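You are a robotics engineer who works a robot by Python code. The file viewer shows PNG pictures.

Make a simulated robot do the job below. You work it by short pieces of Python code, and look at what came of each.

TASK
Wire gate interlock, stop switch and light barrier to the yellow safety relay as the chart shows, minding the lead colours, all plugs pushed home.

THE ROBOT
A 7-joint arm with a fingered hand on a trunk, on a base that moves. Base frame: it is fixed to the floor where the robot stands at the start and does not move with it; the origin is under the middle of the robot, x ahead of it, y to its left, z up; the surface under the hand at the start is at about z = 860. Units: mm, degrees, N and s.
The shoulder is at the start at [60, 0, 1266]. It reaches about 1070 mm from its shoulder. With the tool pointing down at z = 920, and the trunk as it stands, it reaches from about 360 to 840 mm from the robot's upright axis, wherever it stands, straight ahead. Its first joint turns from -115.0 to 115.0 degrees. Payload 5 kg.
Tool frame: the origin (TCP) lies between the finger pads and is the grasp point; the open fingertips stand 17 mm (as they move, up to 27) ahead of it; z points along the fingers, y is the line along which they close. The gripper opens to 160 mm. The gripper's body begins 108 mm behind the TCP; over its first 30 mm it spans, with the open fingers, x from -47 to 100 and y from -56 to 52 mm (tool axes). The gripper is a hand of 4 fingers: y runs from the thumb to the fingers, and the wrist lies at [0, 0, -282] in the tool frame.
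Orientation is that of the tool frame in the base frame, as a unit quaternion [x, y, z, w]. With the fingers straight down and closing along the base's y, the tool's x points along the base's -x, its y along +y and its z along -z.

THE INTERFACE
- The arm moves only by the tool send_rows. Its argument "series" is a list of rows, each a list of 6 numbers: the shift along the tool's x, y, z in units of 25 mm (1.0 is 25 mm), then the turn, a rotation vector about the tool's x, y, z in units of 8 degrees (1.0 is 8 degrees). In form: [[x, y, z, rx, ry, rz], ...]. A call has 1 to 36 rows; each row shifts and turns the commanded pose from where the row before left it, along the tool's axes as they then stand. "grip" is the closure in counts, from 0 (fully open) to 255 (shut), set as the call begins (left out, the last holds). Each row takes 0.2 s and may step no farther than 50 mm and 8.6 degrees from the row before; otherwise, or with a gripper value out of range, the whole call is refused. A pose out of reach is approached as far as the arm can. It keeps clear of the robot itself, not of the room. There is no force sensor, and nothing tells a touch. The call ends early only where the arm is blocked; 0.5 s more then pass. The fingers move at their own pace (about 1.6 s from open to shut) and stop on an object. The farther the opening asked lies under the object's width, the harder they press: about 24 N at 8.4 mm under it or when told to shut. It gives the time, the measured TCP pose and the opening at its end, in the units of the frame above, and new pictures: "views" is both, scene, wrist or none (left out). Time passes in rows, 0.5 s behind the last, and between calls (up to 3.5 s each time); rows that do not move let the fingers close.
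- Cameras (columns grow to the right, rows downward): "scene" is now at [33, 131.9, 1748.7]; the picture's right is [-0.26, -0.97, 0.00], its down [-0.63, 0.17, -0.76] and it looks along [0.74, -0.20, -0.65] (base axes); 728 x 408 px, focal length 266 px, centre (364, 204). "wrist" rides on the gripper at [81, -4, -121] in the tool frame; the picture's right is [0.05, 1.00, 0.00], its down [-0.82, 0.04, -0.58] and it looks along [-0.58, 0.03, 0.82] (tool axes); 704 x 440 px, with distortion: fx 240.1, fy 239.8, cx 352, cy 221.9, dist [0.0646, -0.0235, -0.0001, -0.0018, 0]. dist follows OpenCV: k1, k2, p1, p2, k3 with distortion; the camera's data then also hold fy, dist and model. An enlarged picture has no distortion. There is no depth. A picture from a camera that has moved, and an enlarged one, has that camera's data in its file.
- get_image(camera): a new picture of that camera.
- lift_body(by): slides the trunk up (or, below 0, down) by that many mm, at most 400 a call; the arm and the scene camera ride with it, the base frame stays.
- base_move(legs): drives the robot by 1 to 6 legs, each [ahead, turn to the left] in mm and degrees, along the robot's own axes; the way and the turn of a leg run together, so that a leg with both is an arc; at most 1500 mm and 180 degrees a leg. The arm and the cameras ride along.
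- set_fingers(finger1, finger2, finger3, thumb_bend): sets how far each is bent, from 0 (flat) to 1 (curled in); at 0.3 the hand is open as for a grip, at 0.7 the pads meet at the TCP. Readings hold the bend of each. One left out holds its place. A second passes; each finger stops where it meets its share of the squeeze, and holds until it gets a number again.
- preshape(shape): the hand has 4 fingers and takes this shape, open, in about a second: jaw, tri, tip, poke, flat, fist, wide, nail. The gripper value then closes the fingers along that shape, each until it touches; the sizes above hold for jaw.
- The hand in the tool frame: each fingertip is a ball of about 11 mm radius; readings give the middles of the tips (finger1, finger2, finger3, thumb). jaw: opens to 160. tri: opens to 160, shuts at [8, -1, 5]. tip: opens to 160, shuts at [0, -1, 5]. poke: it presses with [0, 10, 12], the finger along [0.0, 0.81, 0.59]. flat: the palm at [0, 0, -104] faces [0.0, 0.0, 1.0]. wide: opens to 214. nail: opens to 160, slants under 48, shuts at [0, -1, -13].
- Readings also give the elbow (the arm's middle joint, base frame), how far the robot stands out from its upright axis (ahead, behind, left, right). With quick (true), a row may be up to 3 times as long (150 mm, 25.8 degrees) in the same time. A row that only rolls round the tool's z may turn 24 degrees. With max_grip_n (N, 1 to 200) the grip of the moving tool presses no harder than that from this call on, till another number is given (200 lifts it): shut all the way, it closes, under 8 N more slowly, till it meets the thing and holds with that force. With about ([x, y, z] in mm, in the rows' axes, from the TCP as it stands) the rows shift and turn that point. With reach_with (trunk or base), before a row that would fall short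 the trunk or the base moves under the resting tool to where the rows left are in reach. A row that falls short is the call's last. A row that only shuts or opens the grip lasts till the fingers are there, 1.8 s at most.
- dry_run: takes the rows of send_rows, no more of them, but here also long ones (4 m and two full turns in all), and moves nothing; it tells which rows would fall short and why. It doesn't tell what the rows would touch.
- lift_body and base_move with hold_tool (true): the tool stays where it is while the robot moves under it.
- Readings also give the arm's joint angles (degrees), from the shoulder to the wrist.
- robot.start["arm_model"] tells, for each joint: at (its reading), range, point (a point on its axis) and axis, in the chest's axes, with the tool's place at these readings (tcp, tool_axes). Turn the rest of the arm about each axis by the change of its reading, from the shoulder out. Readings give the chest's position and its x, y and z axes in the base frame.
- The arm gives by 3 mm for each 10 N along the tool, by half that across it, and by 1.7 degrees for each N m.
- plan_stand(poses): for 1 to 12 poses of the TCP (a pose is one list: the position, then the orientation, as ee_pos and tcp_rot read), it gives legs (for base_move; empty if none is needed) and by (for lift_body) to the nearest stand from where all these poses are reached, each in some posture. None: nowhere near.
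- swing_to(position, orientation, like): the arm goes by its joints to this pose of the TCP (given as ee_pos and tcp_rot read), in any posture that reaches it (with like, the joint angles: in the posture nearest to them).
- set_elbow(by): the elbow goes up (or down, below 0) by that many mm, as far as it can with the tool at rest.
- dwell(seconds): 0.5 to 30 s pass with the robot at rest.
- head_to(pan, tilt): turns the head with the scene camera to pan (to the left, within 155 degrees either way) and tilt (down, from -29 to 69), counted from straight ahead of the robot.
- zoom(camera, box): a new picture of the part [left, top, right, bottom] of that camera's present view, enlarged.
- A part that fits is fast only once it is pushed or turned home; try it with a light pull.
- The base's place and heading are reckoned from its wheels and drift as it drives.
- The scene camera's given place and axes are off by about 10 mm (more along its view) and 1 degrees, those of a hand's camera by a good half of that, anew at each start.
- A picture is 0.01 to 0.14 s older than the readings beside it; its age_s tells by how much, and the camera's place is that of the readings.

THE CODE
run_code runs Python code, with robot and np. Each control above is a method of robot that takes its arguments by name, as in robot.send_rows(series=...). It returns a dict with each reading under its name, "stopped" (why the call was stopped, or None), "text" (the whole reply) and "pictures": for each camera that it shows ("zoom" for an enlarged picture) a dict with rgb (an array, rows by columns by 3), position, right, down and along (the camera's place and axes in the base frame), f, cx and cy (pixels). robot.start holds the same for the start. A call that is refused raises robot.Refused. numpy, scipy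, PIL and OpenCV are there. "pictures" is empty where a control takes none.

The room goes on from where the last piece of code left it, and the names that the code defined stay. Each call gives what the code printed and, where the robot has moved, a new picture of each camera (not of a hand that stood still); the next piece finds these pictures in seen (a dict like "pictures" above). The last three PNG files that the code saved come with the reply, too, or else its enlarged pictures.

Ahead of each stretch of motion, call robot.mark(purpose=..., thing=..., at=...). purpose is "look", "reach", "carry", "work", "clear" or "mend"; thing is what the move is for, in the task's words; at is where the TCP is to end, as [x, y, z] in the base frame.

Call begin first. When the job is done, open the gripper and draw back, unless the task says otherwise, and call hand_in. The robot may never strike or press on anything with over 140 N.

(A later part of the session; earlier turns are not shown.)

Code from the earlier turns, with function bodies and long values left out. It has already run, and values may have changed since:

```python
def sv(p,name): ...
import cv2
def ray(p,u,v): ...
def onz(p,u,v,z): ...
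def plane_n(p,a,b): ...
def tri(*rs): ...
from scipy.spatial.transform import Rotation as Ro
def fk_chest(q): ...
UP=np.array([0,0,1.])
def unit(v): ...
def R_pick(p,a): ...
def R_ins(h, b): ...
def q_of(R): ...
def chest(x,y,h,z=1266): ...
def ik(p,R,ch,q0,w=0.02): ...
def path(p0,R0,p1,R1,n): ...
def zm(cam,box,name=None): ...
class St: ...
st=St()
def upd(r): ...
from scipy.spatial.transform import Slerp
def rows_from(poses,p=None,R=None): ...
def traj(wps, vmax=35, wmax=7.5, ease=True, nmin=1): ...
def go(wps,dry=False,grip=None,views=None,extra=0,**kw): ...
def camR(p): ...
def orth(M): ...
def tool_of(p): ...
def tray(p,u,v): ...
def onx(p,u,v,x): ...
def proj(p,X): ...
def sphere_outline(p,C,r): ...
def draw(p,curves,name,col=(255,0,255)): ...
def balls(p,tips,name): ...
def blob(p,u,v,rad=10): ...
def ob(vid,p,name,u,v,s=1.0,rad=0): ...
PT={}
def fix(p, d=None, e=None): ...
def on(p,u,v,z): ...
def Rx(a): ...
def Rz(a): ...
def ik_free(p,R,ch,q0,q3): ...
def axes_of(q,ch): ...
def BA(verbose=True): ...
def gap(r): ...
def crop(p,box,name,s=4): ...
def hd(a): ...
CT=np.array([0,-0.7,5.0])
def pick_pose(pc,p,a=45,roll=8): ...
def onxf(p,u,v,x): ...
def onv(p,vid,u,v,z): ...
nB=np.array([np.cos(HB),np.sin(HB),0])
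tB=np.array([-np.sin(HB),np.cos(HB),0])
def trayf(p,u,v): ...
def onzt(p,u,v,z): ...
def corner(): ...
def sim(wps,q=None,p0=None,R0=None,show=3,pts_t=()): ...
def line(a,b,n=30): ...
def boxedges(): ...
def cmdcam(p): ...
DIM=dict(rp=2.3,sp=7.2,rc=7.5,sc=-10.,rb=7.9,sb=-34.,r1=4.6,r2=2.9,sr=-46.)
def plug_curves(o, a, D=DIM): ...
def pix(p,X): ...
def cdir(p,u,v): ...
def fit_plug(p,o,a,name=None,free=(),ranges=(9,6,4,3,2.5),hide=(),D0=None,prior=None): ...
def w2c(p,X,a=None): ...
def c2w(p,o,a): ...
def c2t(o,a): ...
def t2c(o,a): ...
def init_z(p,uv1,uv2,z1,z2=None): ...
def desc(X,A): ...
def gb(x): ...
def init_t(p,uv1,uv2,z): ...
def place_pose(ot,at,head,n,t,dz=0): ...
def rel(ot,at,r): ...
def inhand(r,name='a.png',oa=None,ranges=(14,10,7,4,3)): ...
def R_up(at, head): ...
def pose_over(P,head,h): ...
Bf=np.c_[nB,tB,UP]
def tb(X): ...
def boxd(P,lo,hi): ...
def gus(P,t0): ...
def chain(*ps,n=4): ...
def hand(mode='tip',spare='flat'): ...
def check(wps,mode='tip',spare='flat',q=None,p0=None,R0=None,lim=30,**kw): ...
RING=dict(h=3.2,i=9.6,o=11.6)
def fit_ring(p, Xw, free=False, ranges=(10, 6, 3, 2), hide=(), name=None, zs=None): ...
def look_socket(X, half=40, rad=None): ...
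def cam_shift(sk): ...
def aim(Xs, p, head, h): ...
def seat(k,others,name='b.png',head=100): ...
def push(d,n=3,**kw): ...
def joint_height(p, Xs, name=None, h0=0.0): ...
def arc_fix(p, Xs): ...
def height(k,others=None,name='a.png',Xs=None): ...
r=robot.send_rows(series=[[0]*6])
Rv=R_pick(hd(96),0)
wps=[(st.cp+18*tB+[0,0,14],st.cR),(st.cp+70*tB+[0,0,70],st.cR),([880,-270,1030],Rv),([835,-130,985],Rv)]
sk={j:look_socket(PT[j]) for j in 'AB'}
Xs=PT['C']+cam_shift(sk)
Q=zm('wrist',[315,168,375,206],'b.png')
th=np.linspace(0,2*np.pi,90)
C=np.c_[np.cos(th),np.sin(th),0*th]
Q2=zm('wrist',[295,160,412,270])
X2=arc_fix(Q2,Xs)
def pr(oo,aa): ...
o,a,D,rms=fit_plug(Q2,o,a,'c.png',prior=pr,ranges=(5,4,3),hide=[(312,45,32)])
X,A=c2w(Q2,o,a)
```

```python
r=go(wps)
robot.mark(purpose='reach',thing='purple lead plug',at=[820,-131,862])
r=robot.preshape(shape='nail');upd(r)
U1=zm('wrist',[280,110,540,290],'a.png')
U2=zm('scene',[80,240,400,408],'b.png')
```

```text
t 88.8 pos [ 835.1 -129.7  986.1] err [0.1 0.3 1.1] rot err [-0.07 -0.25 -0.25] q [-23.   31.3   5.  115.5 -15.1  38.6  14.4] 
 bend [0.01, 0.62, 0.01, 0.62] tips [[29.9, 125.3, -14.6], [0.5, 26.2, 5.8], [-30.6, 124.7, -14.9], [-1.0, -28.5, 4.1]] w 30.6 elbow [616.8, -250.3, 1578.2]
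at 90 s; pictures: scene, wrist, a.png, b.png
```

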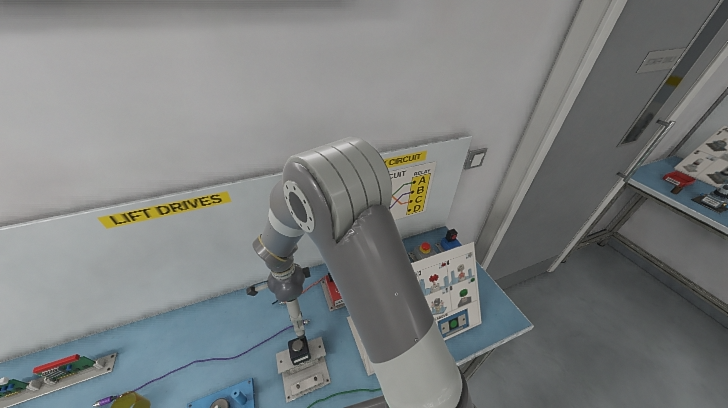

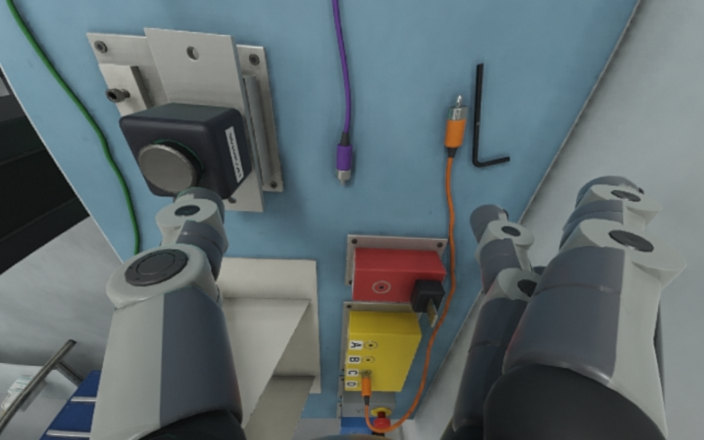

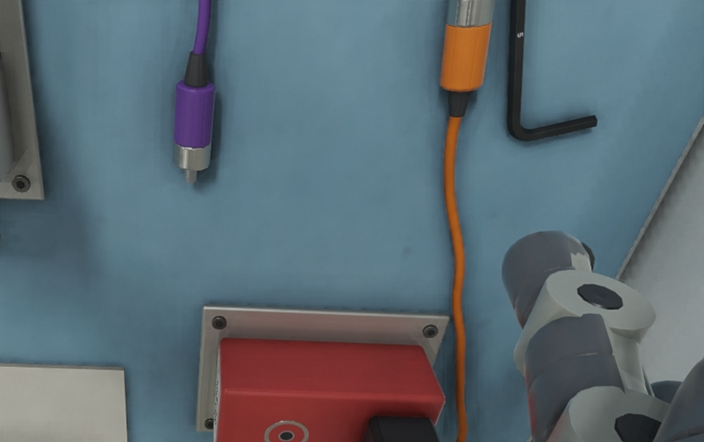

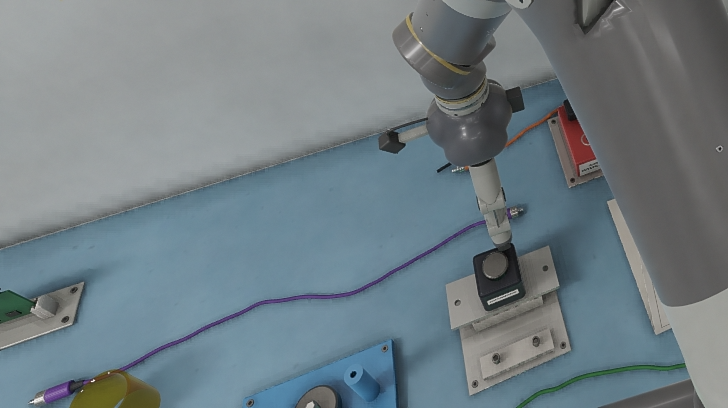

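```python
ZP=867.8
def table_plug(p,uv1,uv2,name=None,z=None,**kw):
    z=ZP if z is None else z
    o,a=init_z(p,uv1,uv2,z)
    def pr(oo,aa):
        X,A=c2w(p,oo,aa);return np.array([(X[2]-z)*2,A[2]*60])
    o,a,D,rms=fit_plug(p,o,a,name,prior=pr,**kw);X,A=c2w(p,o,a);print(desc(X,A),round(rms,2));return X,A,o,a
U3=zm('wrist',[420,55,530,175])
Xp,Ap,op_,ap_=table_plug(U1,(191,177),(199,53),'b.png')
print('orange guess',on(U1,455,115,ZP),on(U1,466,26,ZP+7))
A_=unit(np.r_[(on(U1,466,26,ZP+7)-on(U1,455,115,ZP))[:2],0]);X_=on(U1,455,115,ZP)+45.6*A_
o,a=w2c(U3,X_,A_);o,a,D,rms=fit_plug(U3,o,a,'a.png');Xo,Ao=c2w(U3,o,a);print(desc(Xo,Ao))
Wn=seen['wrist'];print('key',[on(Wn,*uv,862).round() for uv in [(509,159),(476,165),(480,65)]])
pc=Xp-22*Ap;R=R_pick(-Ap,0);print('pc',pc,'spare tips',[(pc+R@[x,125+1.5,0]).round() for x in (30,-30)])
print('orange cable',[on(Wn,*uv,863).round() for uv in [(449,175),(452,215),(452,260)]])
```

```text
face [ 831.3 -155.4  867.9] head -85.3 up -0.2 0.49
orange guess [ 935.16742812 -118.42255004  867.8       ] [922.99569469 -84.0220345  874.8       ]
face [925.7 -75.4 863.4] head 103.2 up -6.7
key [array([ 997., -114.,  862.]), array([ 967., -124.,  862.]), array([931., -43., 862.])]
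pc [ 829.5082885  -133.44080335  868.01096902] spare tips [array([953., -93., 868.]), array([ 958., -153.,  868.])]
orange cable [array([ 943., -139.,  863.]), array([ 967., -187.,  863.]), array([ 995., -256.,  863.])]
at 90 s; pictures: b.png, a.png
```

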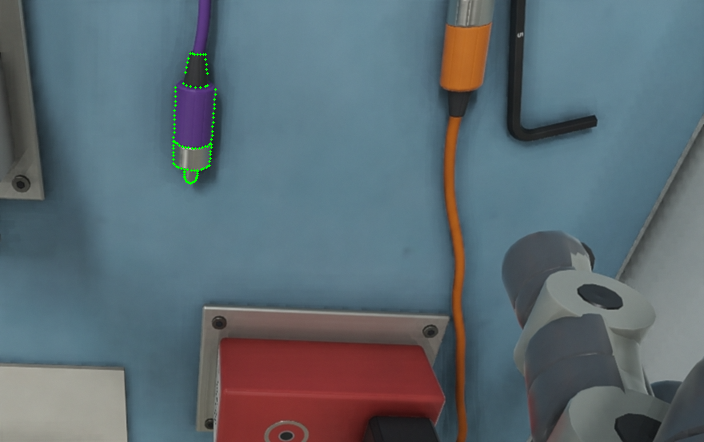

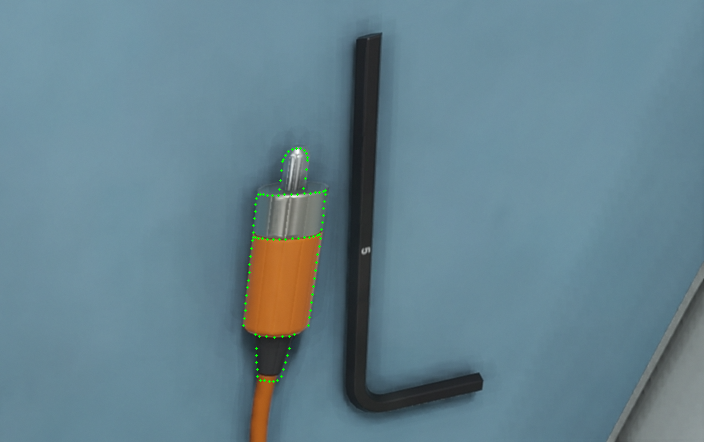

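```python
Rv=R_pick(-Ap,0)@Rz(-3)
tgt=pc+Rv[:,1]*11.0
r=go([(np.r_[tgt[:2]+[4,0],965],Rv),(np.r_[tgt[:2],918],Rv)],vmax=8,grip=198,extra=3)
V1=zm('wrist',[60,150,400,370],'a.png')
```

```text
t 92.8 pos [ 839.7 -132.7  917.7] err [-0.7 -0.7 -0.3] rot err [ 0.    0.   -0.47] q [-23.   40.    4.3 114.  -14.3  30.4  15.6] 
 bend [0.01, 0.66, 0.01, 0.5] tips [[29.9, 125.3, -14.6], [0.3, 29.3, -12.2], [-30.6, 124.7, -14.9], [0.3, -32.3, -13.9]] w 37.3 elbow [656.4, -235.8, 1534.2]
at 93 s; pictures: scene, wrist, a.png
```

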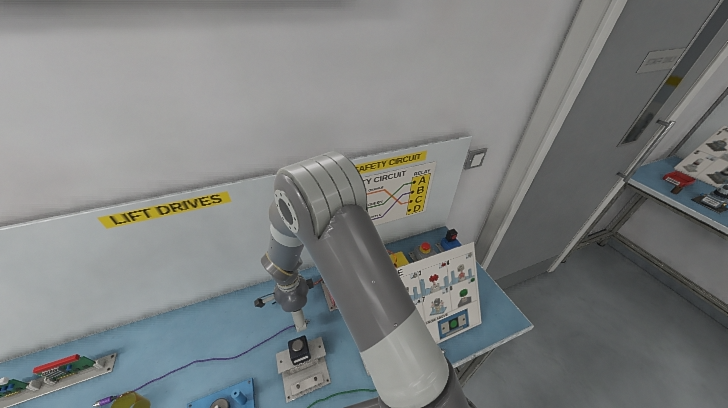

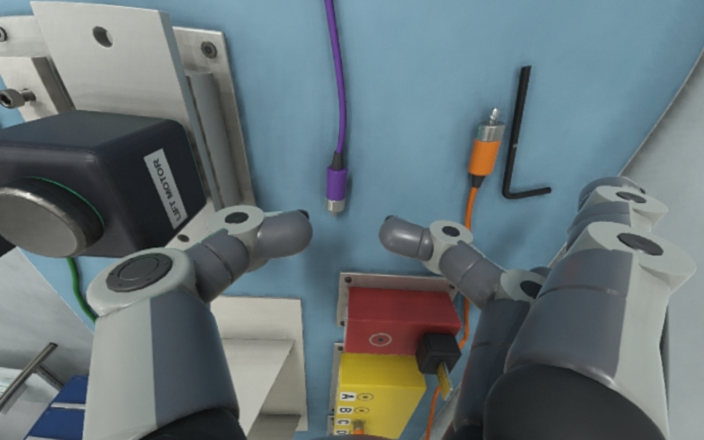

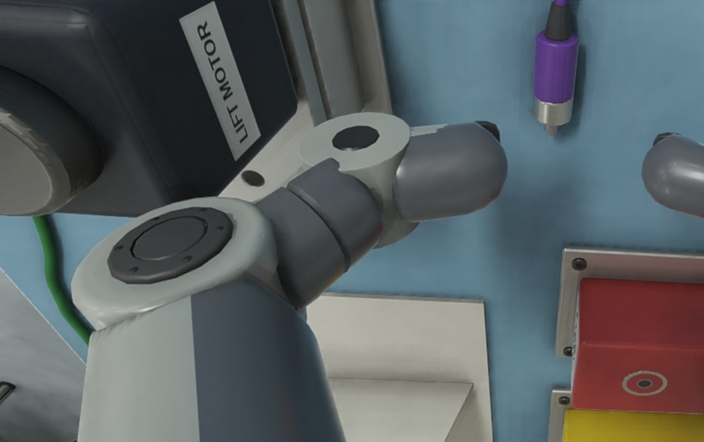

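```python
Wn=seen['wrist']
print('hub',onxf(V1,169,241,14),'outer',onxf(V1,73,288,13),onxf(V1,88,340,13))
tp,Rt=tool_of(Wn)
def tt(X): return (Rt.T@(X-tp)).round(1)
print('motor top rear corners',tt(on(Wn,97,150,948)),tt(on(Wn,137,250,948)),'foot',tt(on(Wn,187,128,896.5)),tt(on(Wn,210,200,896.5)))
V2=zm('wrist',[280,140,397,240])
o,a=w2c(V2,Xp,Ap);o,a,D,rms=fit_plug(V2,o,a,'a.png');ot,at=c2t(o,a);print('plug mid in tool',(ot-22*at).round(1),at.round(2))
```

```text
hub [ 14.  -72.9 -56.1] outer [ 13.  -81.7 -66. ] [ 13. -72. -75.]
motor top rear corners [ 46.8 -90.6 -30.2] [ -0.7 -97.6 -30.1] foot [ 41.9 -89.3  21.3] [ -2.8 -90.   21.4]
plug mid in tool [ 1.9 -9.6 48.8] [-1.   -0.05  0.01]
at 93 s; pictures: a.png
```

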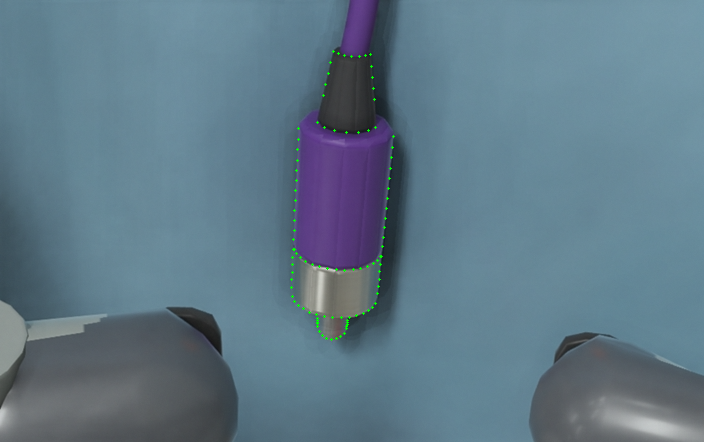

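```python
c=st.cp+Rv@np.array([1.5,3.0,0])
r=go([(np.r_[c[:2],900],Rv),(np.r_[c[:2],860.2],Rv)],vmax=12)
r=robot.send_rows(series=[[0]*6],grip=224);upd(r);print(r['time_s'],r['ee_pos'],r['bend'],r['fingertips'],r['gripper_width'],gap(r))
r=robot.send_rows(series=[[0]*6],grip=255,max_grip_n=5);upd(r);print(r['time_s'],r['ee_pos'],r['bend'],r['fingertips'],r['gripper_width'],gap(r))
robot.mark(purpose='carry',thing='purple lead plug onto the gate box',at=[884,-262,906])
r=go([(st.cp+[0,0,32],Rv)],vmax=8,ease=False);print(gap(r))
def inhand_nail(r,sgn=-1,name='a.png',yaw=0):
    Q=zm('wrist',[285,175,402,285]);best=None
    hide=[]
    for t,rad in ((r['fingertips'][1],11.6),(r['fingertips'][3],13)):
        c,_=t2c(t,[0,0,1]);u,v=pix(Q,c[None])[0];hide.append((u,v,rad*Q['f']/c[2]))
    yc=(r['fingertips'][1][1]+r['fingertips'][3][1])/2+0.4
    out=[]
    for s in (18,20,22,24,26):
        for yw in (yaw-6,yaw,yaw+6):
            at=np.array([sgn*np.cos(np.radians(yw)),np.sin(np.radians(yw)),0]);o,a=t2c(np.array([0,yc,-6.5])+s*at,at)
            def pr(oo,aa):
                ot,at=c2t(oo,aa);return np.array([((ot-22*at)[2]+6.5)*1.5,at[2]*30])
            o,a,D,rms=fit_plug(Q,o,a,None,hide=hide,prior=pr,ranges=(9,6,4));out.append((rms,o,a))
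    O=np.array([x[1] for x in out]);k=np.argmax([(np.linalg.norm(O-o,axis=1)<0.8).sum()-rms*.1 for rms,o,a in out])
    o,a,D,rms=fit_plug(Q,out[k][1],out[k][2],name,hide=hide,ranges=(4,3));ot,at=c2t(o,a);print('in hand',ot.round(1),at.round(2),round(rms,2));return ot,at
ot,at=inhand_nail(r)
```

```text
t 94.6 pos [ 844.  -131.3  860.4] err [ 0.8 -1.2  0.2] rot err [ 0.    0.   -0.47] q [-23.9  47.8   3.3 111.1 -13.4  24.7  17.7] 
 bend [0.01, 0.66, 0.01, 0.51] tips [[29.9, 125.3, -14.6], [0.3, 29.3, -12.2], [-30.6, 124.7, -14.9], [-0.6, -31.3, -14.0]] w 37.0 elbow [687.3, -218.8, 1494.3]
95.9 [844.0, -131.5, 860.8] [0.05, 0.74, 0.06, 0.56] [[30.2, 121.0, -12.2], [-0.3, 14.2, -13.8], [-30.4, 120.2, -11.2], [-0.7, -20.9, -14.8]] 16.6 35.1
97.3 [846.1, -129.5, 861.9] [0.09, 0.73, 0.1, 0.58] [[29.2, 113.8, -6.6], [-0.2, 14.6, -12.4], [-30.7, 114.3, -7.0], [0.1, -18.3, -13.9]] 10.8 32.9
t 98.8 pos [ 842.2 -130.8  891.2] err [-1.  -0.7 -1. ] rot err [-0.08 -0.09 -0.47] q [-23.7  43.5   3.8 112.7 -13.7  27.8  16.6] 
 bend [0.12, 0.73, 0.22, 0.58] tips [[30.1, 111.2, -4.6], [-0.2, 14.6, -12.4], [-30.4, 101.2, 1.7], [0.1, -18.3, -13.9]] w 10.0 elbow [674.2, -226.7, 1515.5]
32.9
in hand [-21.3  -0.1  -6.4] [-1.    0.06 -0.  ] 0.55
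at 99 s; pictures: scene, wrist, a.png
```

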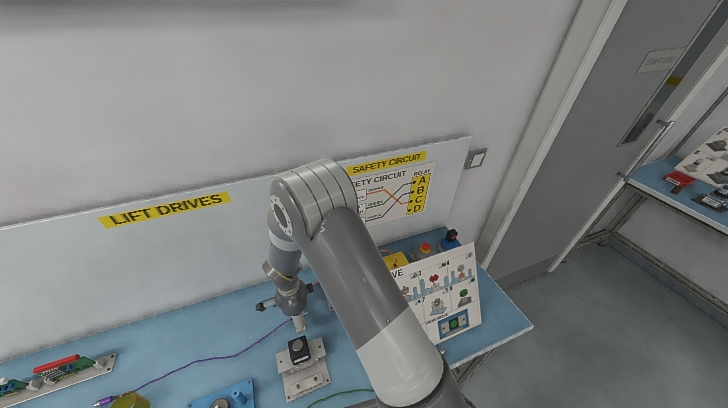

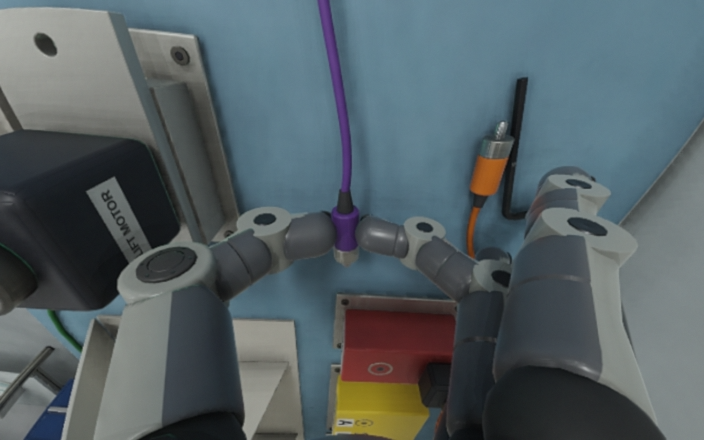

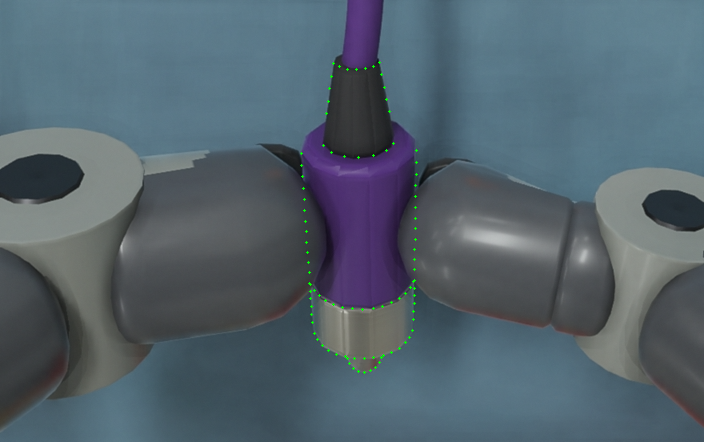

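```python
ZT=903.6
pp,Rp=place_pose(ot,at,-68,21,19);print(pp)
Rh=Slerp([0,1],Ro.from_matrix([st.cR,Rp]))
wps=[([860,-165,940],Rh(.4).as_matrix()),(pp+[0,4,22],Rp),(pp+[0,0,7],Rp),(pp,Rp)]
check(wps,'nail','both',lim=15,vmax=22)
r=go(wps,vmax=22);print(gap(r))
r=robot.send_rows(series=[[0]*6],grip=212);upd(r);print(r['time_s'],r['ee_pos'],r['bend'],r['fingertips'],r['gripper_width'],gap(r))
O7=zm('wrist',[285,165,402,285],'a.png')
```

```text
[ 885.81122315 -268.45206385  905.9       ]
11 rows; ik err 0.0 q end [ -4.  42.   7. 113. -19.  30.  -9.] min|q6| 29.0 {'motor': (7, 0, [0.0, -72.0, -50.0]), 'gate': (1, 10, [-30.0, 92.0, -3.0]), 'gatehead': (-7, 10, [0.0, 45.0, -20.0])}
t 101.4 pos [ 884.7 -270.2  908.3] err [-1.1 -1.7  2.4] rot err [-0.11 -0.35 -0.26] q [ -3.9  41.7   6.9 113.4 -18.5  29.2  -8.3] 
 bend [0.12, 0.73, 0.22, 0.58] tips [[29.6, 111.0, -4.6], [0.9, 14.2, -11.8], [-30.4, 101.2, 1.7], [0.1, -18.3, -13.9]] w 9.4 elbow [684.2, -321.8, 1526.8]
32.6
103.4 [877.1, -271.2, 906.9] [0.05, 0.7, 0.02, 0.53] [[30.4, 119.9, -11.4], [0.6, 21.7, -13.3], [-29.7, 123.1, -14.3], [-0.3, -25.9, -13.7]] 26.0 47.6
at 104 s; pictures: scene, wrist, a.png
```

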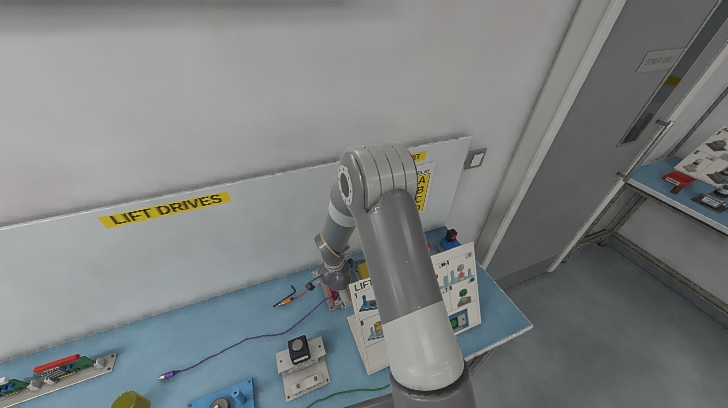

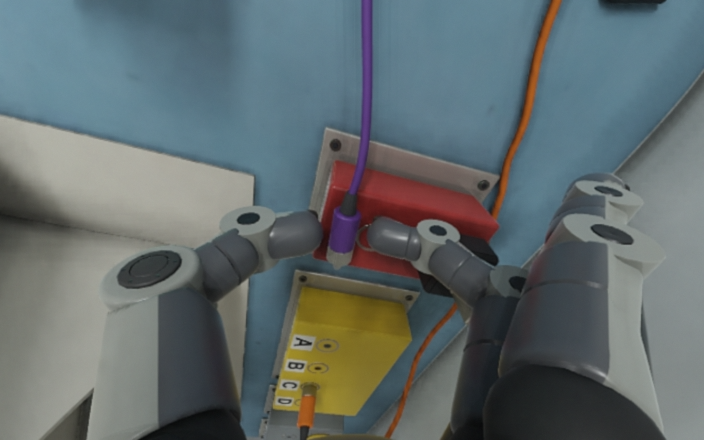

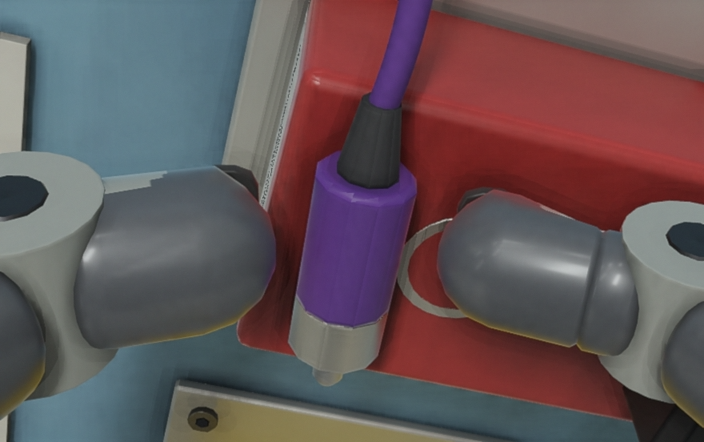

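```python
o,a=init_z(O7,(328,372),(387,100),912.3);o,a,D,rms=fit_plug(O7,o,a);X,A=c2w(O7,o,a);print(desc(X,A),rms,gb(X-23*A))
robot.mark(purpose='reach',thing='purple lead plug on the gate box',at=[float(x) for x in X-23*A+[0,0,3]])
c=st.cp+[-9.5,-2,0]
r=go([(c+[0,0,1.5],st.cR),(c+[0,0,25],st.cR),(c+[6,25,85],st.cR)],vmax=25)
r=robot.preshape(shape='tip');upd(r)
Wn=robot.get_image(camera='wrist')['pictures']['wrist'];u,v=proj(fix(Wn),X-20*A)[0]
O8=zm('wrist',[u-58,v-40,u+58,v+40]);o,a=w2c(O8,X,A);o,a,D,rms=fit_plug(O8,o,a,'a.png',ranges=(16,10,6,4,3));X,A=c2w(O8,o,a);print(desc(X,A),rms,gb(X-23*A))
def regrasp_way(X,A,a=68):
    ph=unit([A[0],A[1],0]);pcs=X-24*A;pcs[2]=ZT+11.6;pg,Rg=pick_pose(pcs,ph,a,3.4)
    return [([885,-205,1010],R_pick(hd(195),4)),([885,-205,1012],R_pick(hd(262),30)),(pg-22*ph+[0,0,42],Rg),(pg,Rg)]
wps=regrasp_way(X,A);check(wps,lim=25,wmax=8.2);
```

```text
face [ 880.  -294.2  914.5] head -79.0 up 3.2 0.5804663698995379 [-22.2   9.2 913.2]
t 105.1 pos [ 883.  -245.3  991.1] err [0.7 0.2 0.2] rot err [ 0.12 -0.23 -0.26] q [ -4.7  31.7   9.3 114.1 -18.8  40.3 -10.8] 
 bend [0.02, 0.68, 0.01, 0.55] tips [[30.2, 121.4, -13.3], [0.1, 24.6, -10.6], [-29.4, 125.0, -14.7], [-0.3, -25.9, -13.7]] w 29.6 elbow [636.0, -318.6, 1572.7]
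face [ 880.  -294.3  911.5] head -79.0 up 3.7 0.40664973856337944 [-22.2   9.1 910. ]
28 rows; ik err 0.0 q end [ -33.   68.    7.   91.  -91.  100. -139.] min|q6| 41.0 {'motor': (19, 27, [-30.0, 84.0, -66.0]), 'gate': (-1, 27, [0.0, -25.0, 4.0]), 'gatehead': (12, 27, [0.0, -39.0, -16.0])}
at 106 s; pictures: scene, wrist, a.png
```

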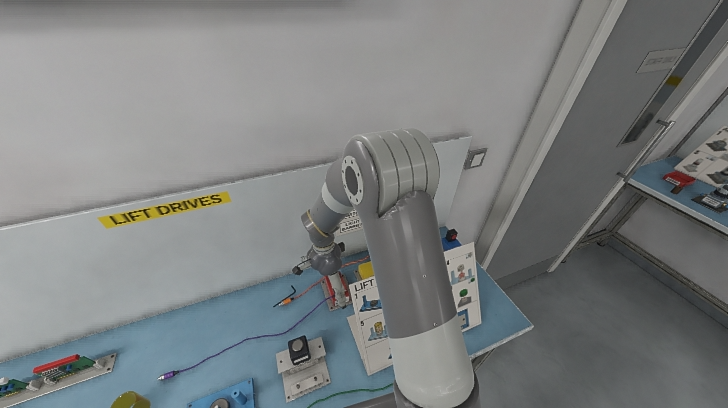

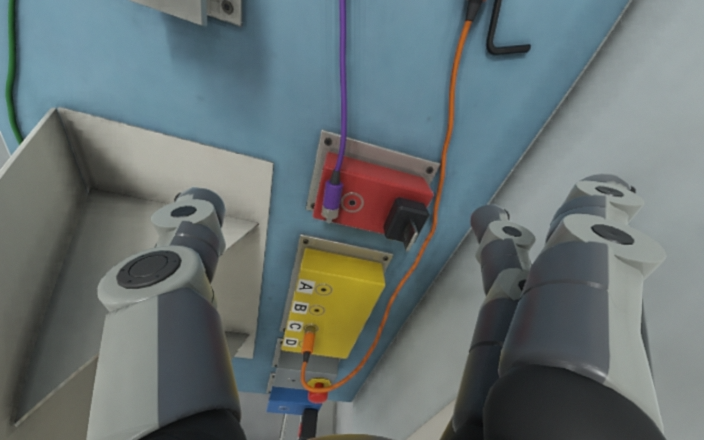

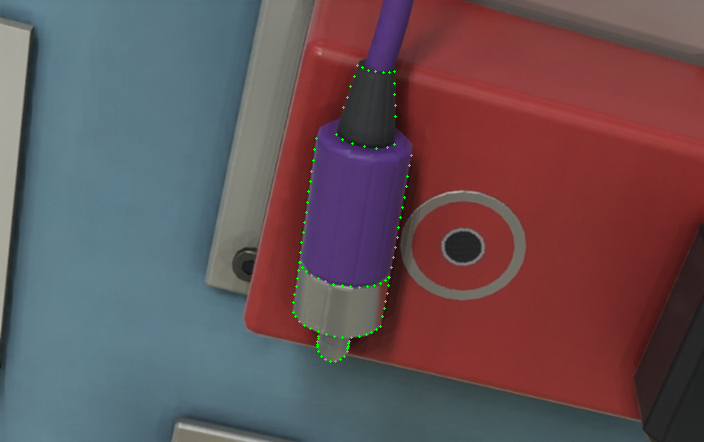

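```python
r=go(wps[:3],grip=208,wmax=8.2)
def see_plug(X,A,name='a.png',half=(62,48),ranges=(18,12,7,4,3),hide=()):
    Wn=robot.get_image(camera='wrist')['pictures']['wrist'];u,v=proj(fix(Wn),X-20*A)[0]
    p=zm('wrist',[u-half[0],v-half[1],u+half[0],v+half[1]]);o,a=w2c(p,X,A);o,a,D,rms=fit_plug(p,o,a,name,ranges=ranges,hide=hide)
    X,A=c2w(p,o,a);ot,at=c2t(o,a);Xc=st.cp+st.cR@ot;Ac=st.cR@at;print(desc(X,A),'| by command',desc(Xc,Ac),round(rms,2),gb(X-23*A));return Xc,Ac,ot,at
X[2]=914.3
Xc,Ac,ot,at=see_plug(X,A)
```

```text
t 111.8 pos [ 871.6 -245.7  958.7] err [ 1.6 -1.  -0.4] rot err [ 0.13 -0.07 -0.47] q [ -34.6   63.2    7.4   92.2  -90.6  104.1 -142.4] 
 bend [0.01, 0.63, 0.01, 0.63] tips [[29.2, 125.4, -15.3], [0.3, 25.0, 6.2], [-29.4, 125.0, -14.7], [0.0, -27.2, 3.6]] w 28.3 elbow [701.3, -138.2, 1401.2]
face [ 880.6 -292.8  914.2] head -79.0 up 2.8 | by command face [ 880.5 -293.6  915.1] head -78.5 up 3.0 0.27 [-21.5  10.6 913.1]
at 112 s; pictures: scene, wrist, a.png
```

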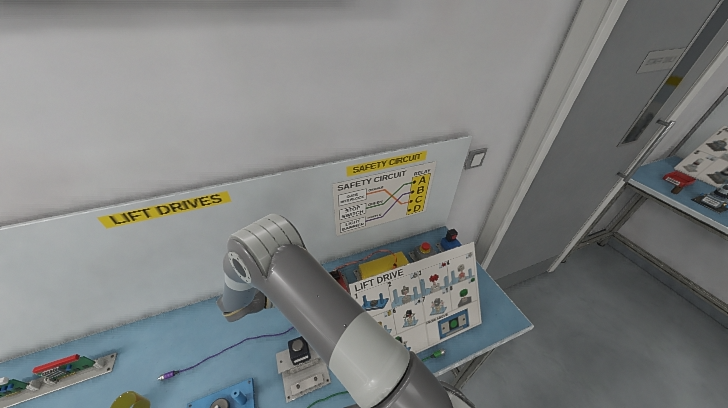

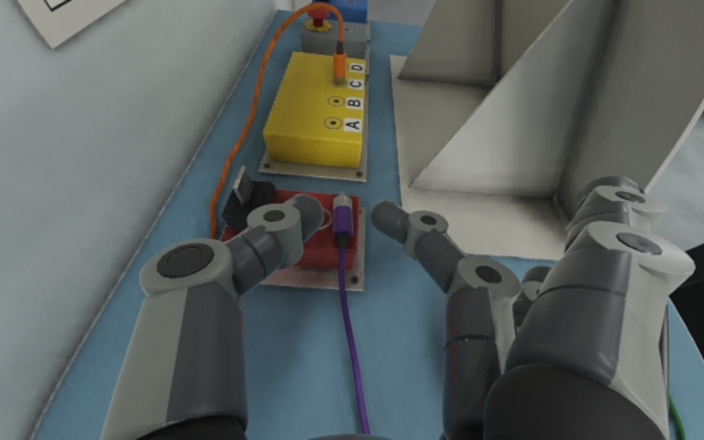

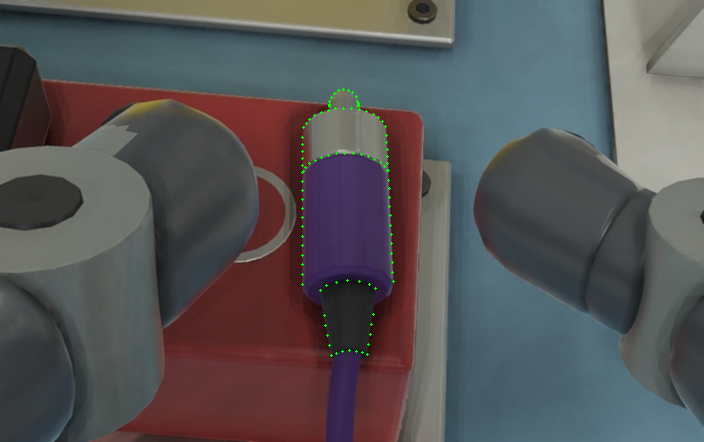

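```python
def regrasp(Xc,Ac,a=68,roll=3.4,s=23,z=914.2):
    ph=unit([Ac[0],Ac[1],0]);pcs=Xc-s*Ac;pcs[2]=z
    R=R_pick(ph,a)@Rx(-roll);R=Ro.from_rotvec(ph*np.radians(st.xroll)).as_matrix()@R;pg=pcs-R@CT+R[:,1]*(-1.0)
    r=go([(pg-6*ph+[0,0,16],R),(pg,R)],vmax=14)
    st.ot=R.T@(Xc-pg-[0,0,2]);st.at=R.T@Ac
    inhand(r,'b.png');return r
st.xroll=0
r=regrasp(Xc,Ac)
```

```text
t 113.4 pos [ 876.9 -266.5  919. ] err [ 1.3 -0.1  2.9] rot err [ 0.07 -0.64 -0.41] q [ -32.6   67.8    7.5   91.1  -92.5  101.1 -138.2] 
 bend [0.01, 0.63, 0.01, 0.63] tips [[29.2, 125.4, -15.3], [0.3, 25.0, 6.2], [-29.4, 125.0, -14.7], [0.0, -27.2, 3.6]] w 28.3 elbow [716.7, -141.2, 1377.3]
face [ 5.93 -1.34 28.46] pin [ 8.78 -1.71 34.62] pinch s -23.8 off [ 4.2 -1.  -2. ] tilt 24.8 yaw -3.1 rms 0.44
at 113 s; pictures: scene, wrist, b.png
```

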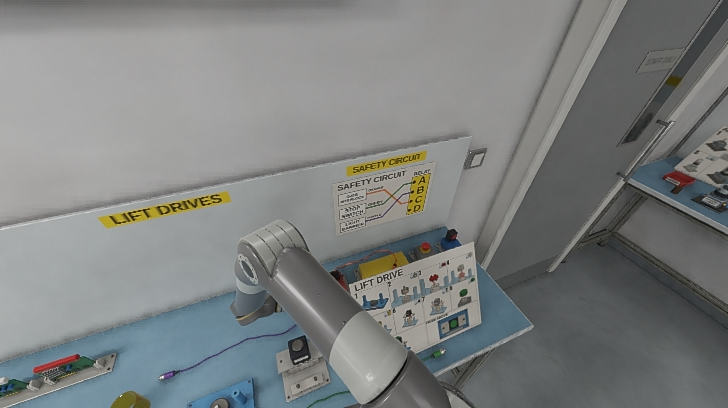

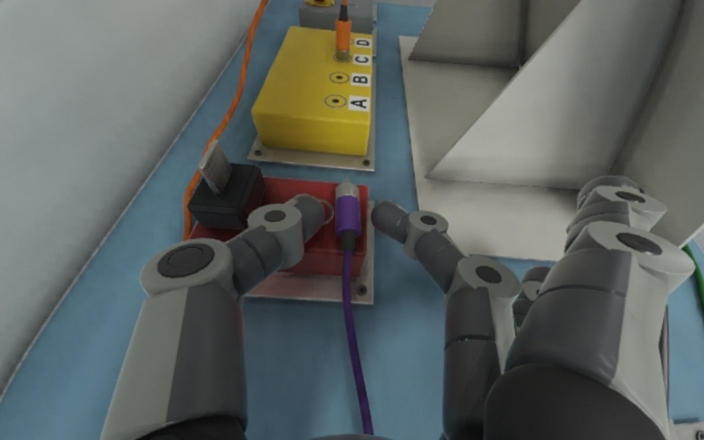

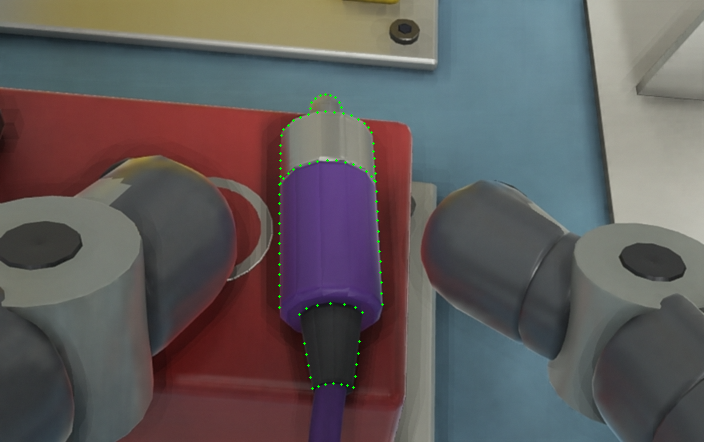

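```python
ph=unit([Ac[0],Ac[1],0]);dR=Ro.from_rotvec(ph*np.radians(4.5)).as_matrix();piv=st.cp+st.cR@np.array([0,-24,3.6])
poses=[(piv+dR@(st.cp-piv),dR@st.cR)]
r=go(poses)
r=robot.send_rows(series=[[0]*6],grip=255,max_grip_n=14);upd(r);print(r['time_s'],r['ee_pos'],r['bend'],r['fingertips'],r['gripper_width'],gap(r))
robot.mark(purpose='carry',thing='purple lead plug to relay socket B',at=[916,-450,950])
r=go([(st.cp+[0,0,12],st.cR),(st.cp+[0,8,45],st.cR)],vmax=18);print(gap(r))
st.ot=st.ot+[1,-2.5,0]
inhand(r,'a.png')
```

```text
t 114.1 pos [ 876.  -267.1  916.3] err [ 0.5 -0.7  2.1] rot err [-0.3  -0.49 -0.26] q [ -33.    67.6    7.4   92.6  -93.5   99.9 -132.1] 
 bend [0.01, 0.63, 0.01, 0.62] tips [[29.2, 125.4, -15.3], [0.3, 25.0, 6.2], [-29.4, 125.0, -14.7], [0.9, -26.6, 2.3]] w 30.0 elbow [717.8, -142.2, 1374.5]
115.2 [878.3, -265.9, 916.4] [0.01, 0.65, 0.01, 0.67] [[29.2, 125.4, -15.3], [0.5, 20.5, 6.1], [-29.4, 125.0, -14.7], [-0.4, -21.0, 4.9]] 17.3 41.5
t 116.8 pos [ 875.7 -257.3  959.6] err [0.2 1.1 0.4] rot err [ 0.3  -0.04 -0.22] q [ -33.1   62.1    8.1   95.2  -92.8  101.7 -135.5] 
 bend [0.25, 0.67, 0.24, 0.67] tips [[29.9, 97.1, 3.7], [0.1, 18.5, 5.1], [-29.8, 98.3, 2.7], [0.1, -16.5, 4.0]] w 15.4 elbow [700.4, -146.6, 1410.2]
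35.0
face [ 8.17 -0.99 26.46] pin [11.27 -1.5  32.49] pinch s -23.3 off [ 2.5  0.2 -1.3] tilt 27.2 yaw -4.4 rms 0.45
at 117 s; pictures: scene, wrist, a.png
```

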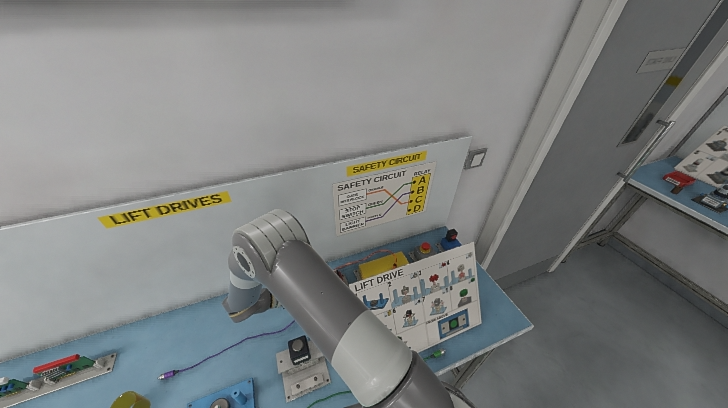

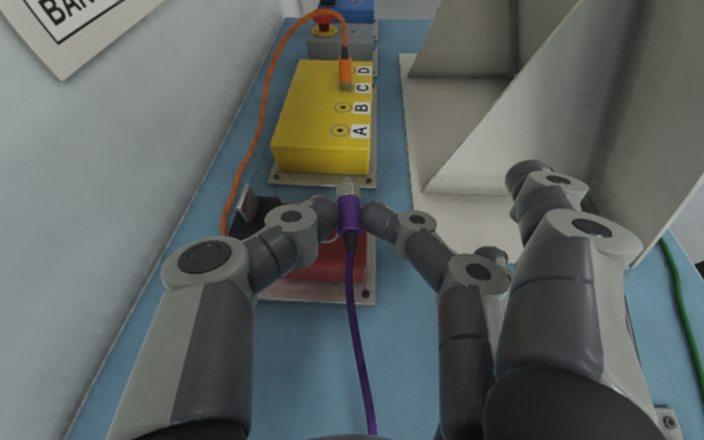

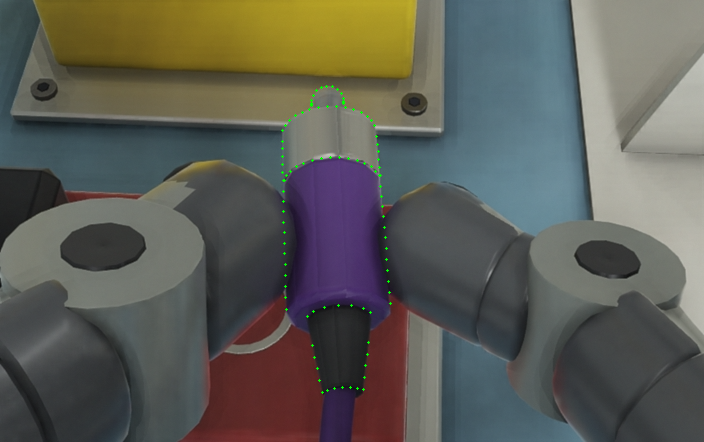

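```python
p4,R4=pose_over(PT['B'],100,24)
wps=[([908,-250,1020],R_pick(hd(270),30)),([922,-275,1035],R_pick(hd(200),0)),([930,-345,1035],R_pick(hd(135),-8)),([921,-415,1005],R4),(p4+[0,0,14],R4),(p4,R4)]
check(wps,spare='bent',lim=35,wmax=8.0);
```

```text
32 rows; ik err 0.0 q end [-19.  40. -19. 117. -48.  25.  25.] min|q6| 25.0 {'panel': (33, 25, [-30.0, 94.0, 5.0]), 'gatehead': (34, 0, [0.0, -30.0, -3.0]), 'relay': (31, 31, [30.0, 94.0, 5.0])}
at 117 s; pictures: none, as the robot has not moved
```

```python
r=go(wps,wmax=8.0,extra=1);print(gap(r))
inhand(r,'a.png')
sk={k:look_socket(PT[k]) for k in 'AB'};sv(sk['B'][0],'b.png')
dsh=cam_shift(sk);print('shift',dsh.round(2));Xs=PT['B']+dsh
print('ring',(fit_ring(sk['B'][0],Xs,ranges=(4,3,2))-Xs).round(2))
pn,Rn=aim(Xs,sk['B'][0],100,11)
R2=zm('scene',[130,230,400,408],'c.png')
```

```text
t 123.9 pos [ 912.9 -451.9  955.1] err [-1.5 -0.7  0.5] rot err [-0.25 -0.23  0.05] q [-18.3  39.4 -17.8 117.8 -51.7  24.9  28.1] 
 bend [0.27, 0.67, 0.28, 0.68] tips [[29.7, 93.4, 5.3], [-0.1, 18.3, 5.9], [-29.8, 93.0, 3.9], [0.8, -15.8, 3.3]] w 12.7 elbow [665.0, -273.3, 1539.7]
34.2
face [ 8.28 -1.4  27.22] pin [11.47 -2.19 33.17] pinch s -23.8 off [ 3.3 -0.1 -1.8] tilt 28.2 yaw -6.7 rms 0.46
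res [-0.5 -0.1  0.7  0.1]
shift [-0.85 -2.09 -0.54]
ring [-0.14  0.15  0.11]
pin-socket (n,t,z) [-1.71  2.05 15.66] lean (n,t) deg [-2.3  0.7]
at 124 s; pictures: scene, wrist, a.png, b.png, c.png
```

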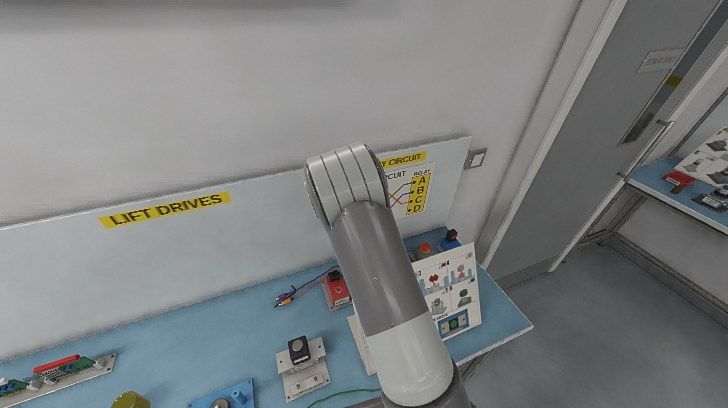

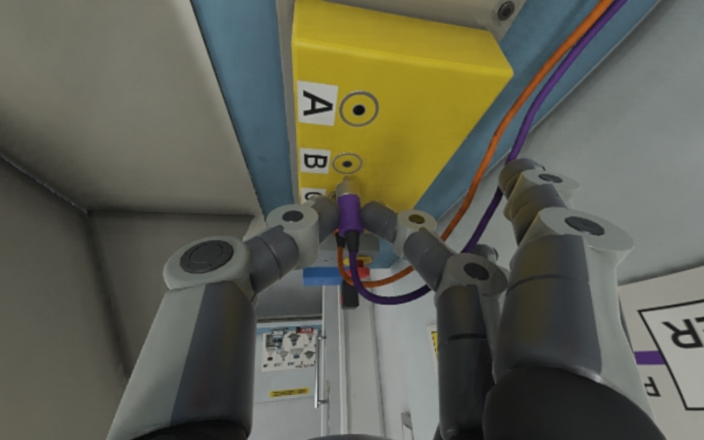

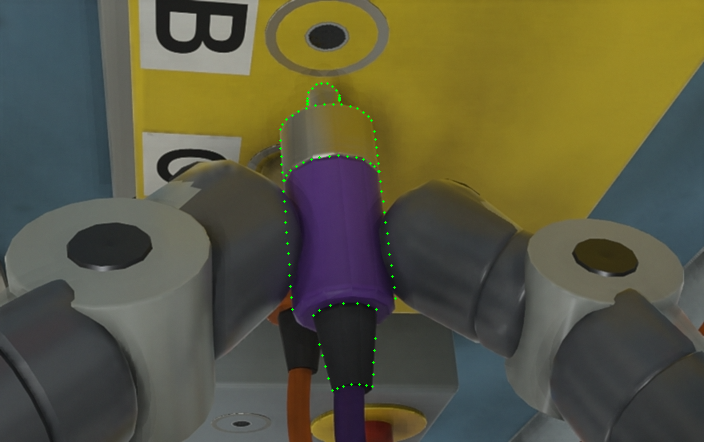

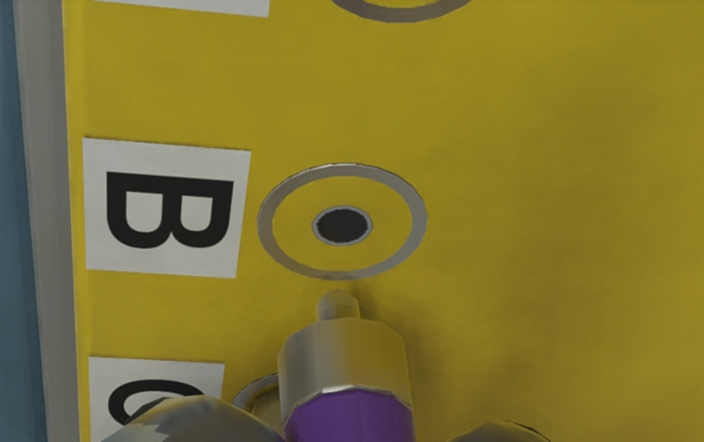

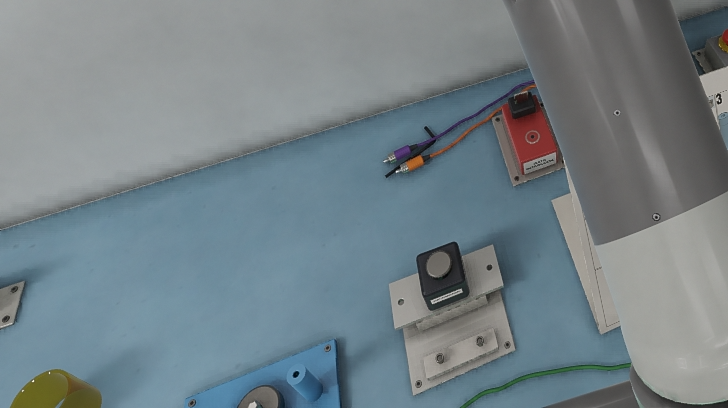

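```python
robot.mark(purpose='work',thing='purple plug into relay socket B',at=[915,-453,930])
pn,Rn=aim(Xs,sk['B'][0],100,13)
r=go([(pn,Rn)],vmax=6);print(gap(r))
def measure(k,others=(),head=100,h=0):
    inhand(r,'a.png',ranges=(6,4,3))
    p,u,v=look_socket(PT[k]+st.dsh);Xs=PT[k]+st.dsh
    if others:
        sk={j:look_socket(PT[j]+st.dsh) for j in others};sk[k]=(p,u,v);d=cam_shift(sk);print('by holes',d.round(2));Xs=PT[k]+d
    else: Xs=on(p,u,v,Xs[2])
    q=fix(p);tp,Rt=tool_of(p);hide=[]
    for s_,rad in ((DIM['sp'],3.6),(3,3.6),(0,8.6),(-6,8.6),(-12,8.6)):
        P_=tp+Rt@(st.ot+s_*st.at);uv=proj(q,P_)[0];hide.append((uv[0],uv[1],rad*p['f']/np.linalg.norm(P_-q['position'])))
    Xr=fit_ring(p,Xs,ranges=(6,4,3,2),hide=hide,name='b.png');print('by ring',(Xr-PT[k]).round(2))
    Xs=(Xs+Xr)/2 if others else Xr
    st.Xs=Xs;return aim(Xs,p,head,h)
st.dsh=dsh
pn,Rn=measure('B','A')
```

```text
pin-socket (n,t,z) [-1.71  2.05 15.66] lean (n,t) deg [-2.3  0.7]
t 125.2 pos [ 912.7 -454.1  946.6] err [-2.1 -1.3  1.6] rot err [ 0.09  0.05 -0.19] q [-21.7  41.1 -21.8 119.1 -53.6  19.6  34.3] 
 bend [0.27, 0.67, 0.27, 0.68] tips [[29.7, 93.4, 5.3], [-0.1, 18.3, 5.9], [-29.9, 94.5, 4.9], [0.8, -15.8, 3.3]] w 12.6 elbow [671.5, -257.6, 1533.9]
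34.2
face [ 8.26 -1.34 27.42] pin [11.48 -2.1  33.36] pinch s -24.0 off [ 3.4 -0.1 -1.9] tilt 28.4 yaw -6.5 rms 0.45
res [-0.8 -0.2  1.   0.2]
by holes [-1.32 -0.23  0.99]
by ring [-1.39 -0.46  0.77]
pin-socket (n,t,z) [ 1.   -0.75  6.51] lean (n,t) deg [-0.1  0.5]
at 125 s; pictures: scene, wrist, a.png, b.png
```

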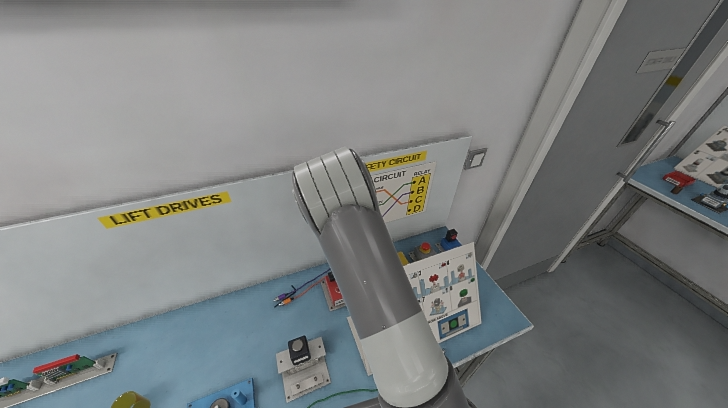

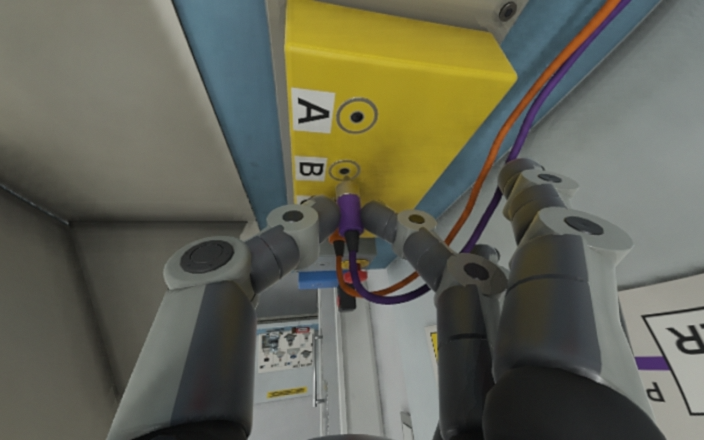

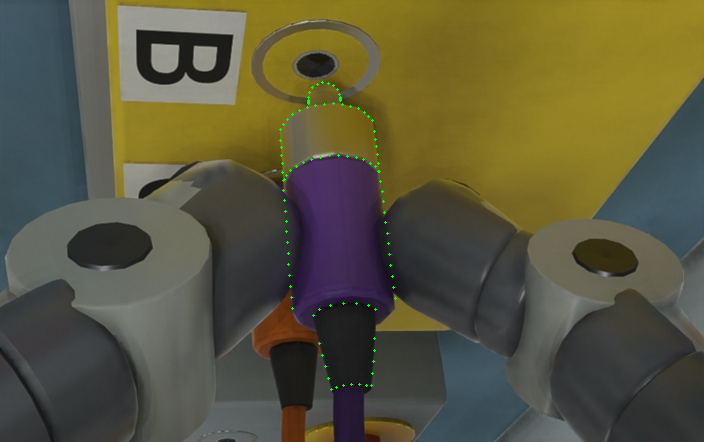

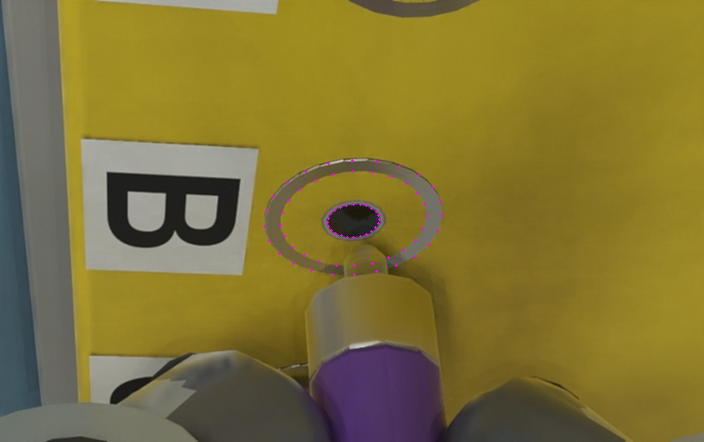

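```python
def insert(dn,dt,hface,extra=6.0):
    c=st.cp+dn*nB+dt*tB;tot=hface+extra
    zs=[0.8,2.2]+list(np.linspace(2.2,tot,7)[1:])
    poses=[(c-[0,0,z],st.cR) for z in zs]
    r=robot.send_rows(series=rows_from(poses),grip=255,max_grip_n=200);upd(r);st.cp=poses[-1][0]
    print('t',r['time_s'],r['stopped'],'pos',st.p,'err',(st.p-st.cp).round(1),'tips',r['fingertips'][1],r['fingertips'][3],gap(r),r['bend']);return r
def seated(Xs,name='a.png'):
    # Xs: socket in the base frame as last seen; the reading's noise is taken out with the ring
    Q=zm('wrist',[315,165,381,215]);q=fix(Q);img=cv2.GaussianBlur(Q['rgb'].astype(np.float32),(0,0),1.2)
    v=q['position']-Xs;a0=np.arctan2(v[1],v[0]);th=a0+np.linspace(-1.75,1.75,40);C=np.c_[np.cos(th),np.sin(th),0*th]
    def samp(X,r_,CC=C):
        a=proj(q,X+r_*CC).astype(np.float32);return cv2.remap(img,a[None,:,0],a[None,:,1],1)[0]
    def sc(X): return sum(np.minimum(np.linalg.norm(samp(X,r_+.25)-samp(X,r_-.25),axis=1),40).mean() for r_ in (RING['i'],RING['o']))
    best=np.zeros(3)
    for w,stp in ((4.5,.3),(.4,.08)):
        best=max([best+[a,b,0] for a in np.arange(-w,w+.01,stp) for b in np.arange(-w,w+.01,stp)],key=lambda d:sc(Xs+d))
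    X2=Xs+best;h=joint_height(Q,X2)
    th2=np.linspace(0,2*np.pi,70);C2_=np.c_[np.cos(th2),np.sin(th2),0*th2]
    draw(Q,[proj(q,X2+r_*C2_) for r_ in (7.85,11.15)]+[proj(q,X2+7.85*C[8:-8]+[0,0,9.83])],name,(0,255,0));print('ring shift',best.round(1),'collar height',h);return h
r=insert(-0.9,0.5,13.3)
seated(st.Xs)
Q=zm('wrist',[295,160,412,270],'b.png')
```

```text
t 127.1 None pos [ 913.2 -454.   929.8] err [-0.6 -1.6  4.1] tips [0.0, 17.4, 4.7] [0.0, -14.8, 3.4] 32.2 [0.27, 0.67, 0.27, 0.68]
ring shift [-0.2 -0.5  0. ] collar height 0.45
at 128 s; pictures: scene, wrist, a.png, b.png
```

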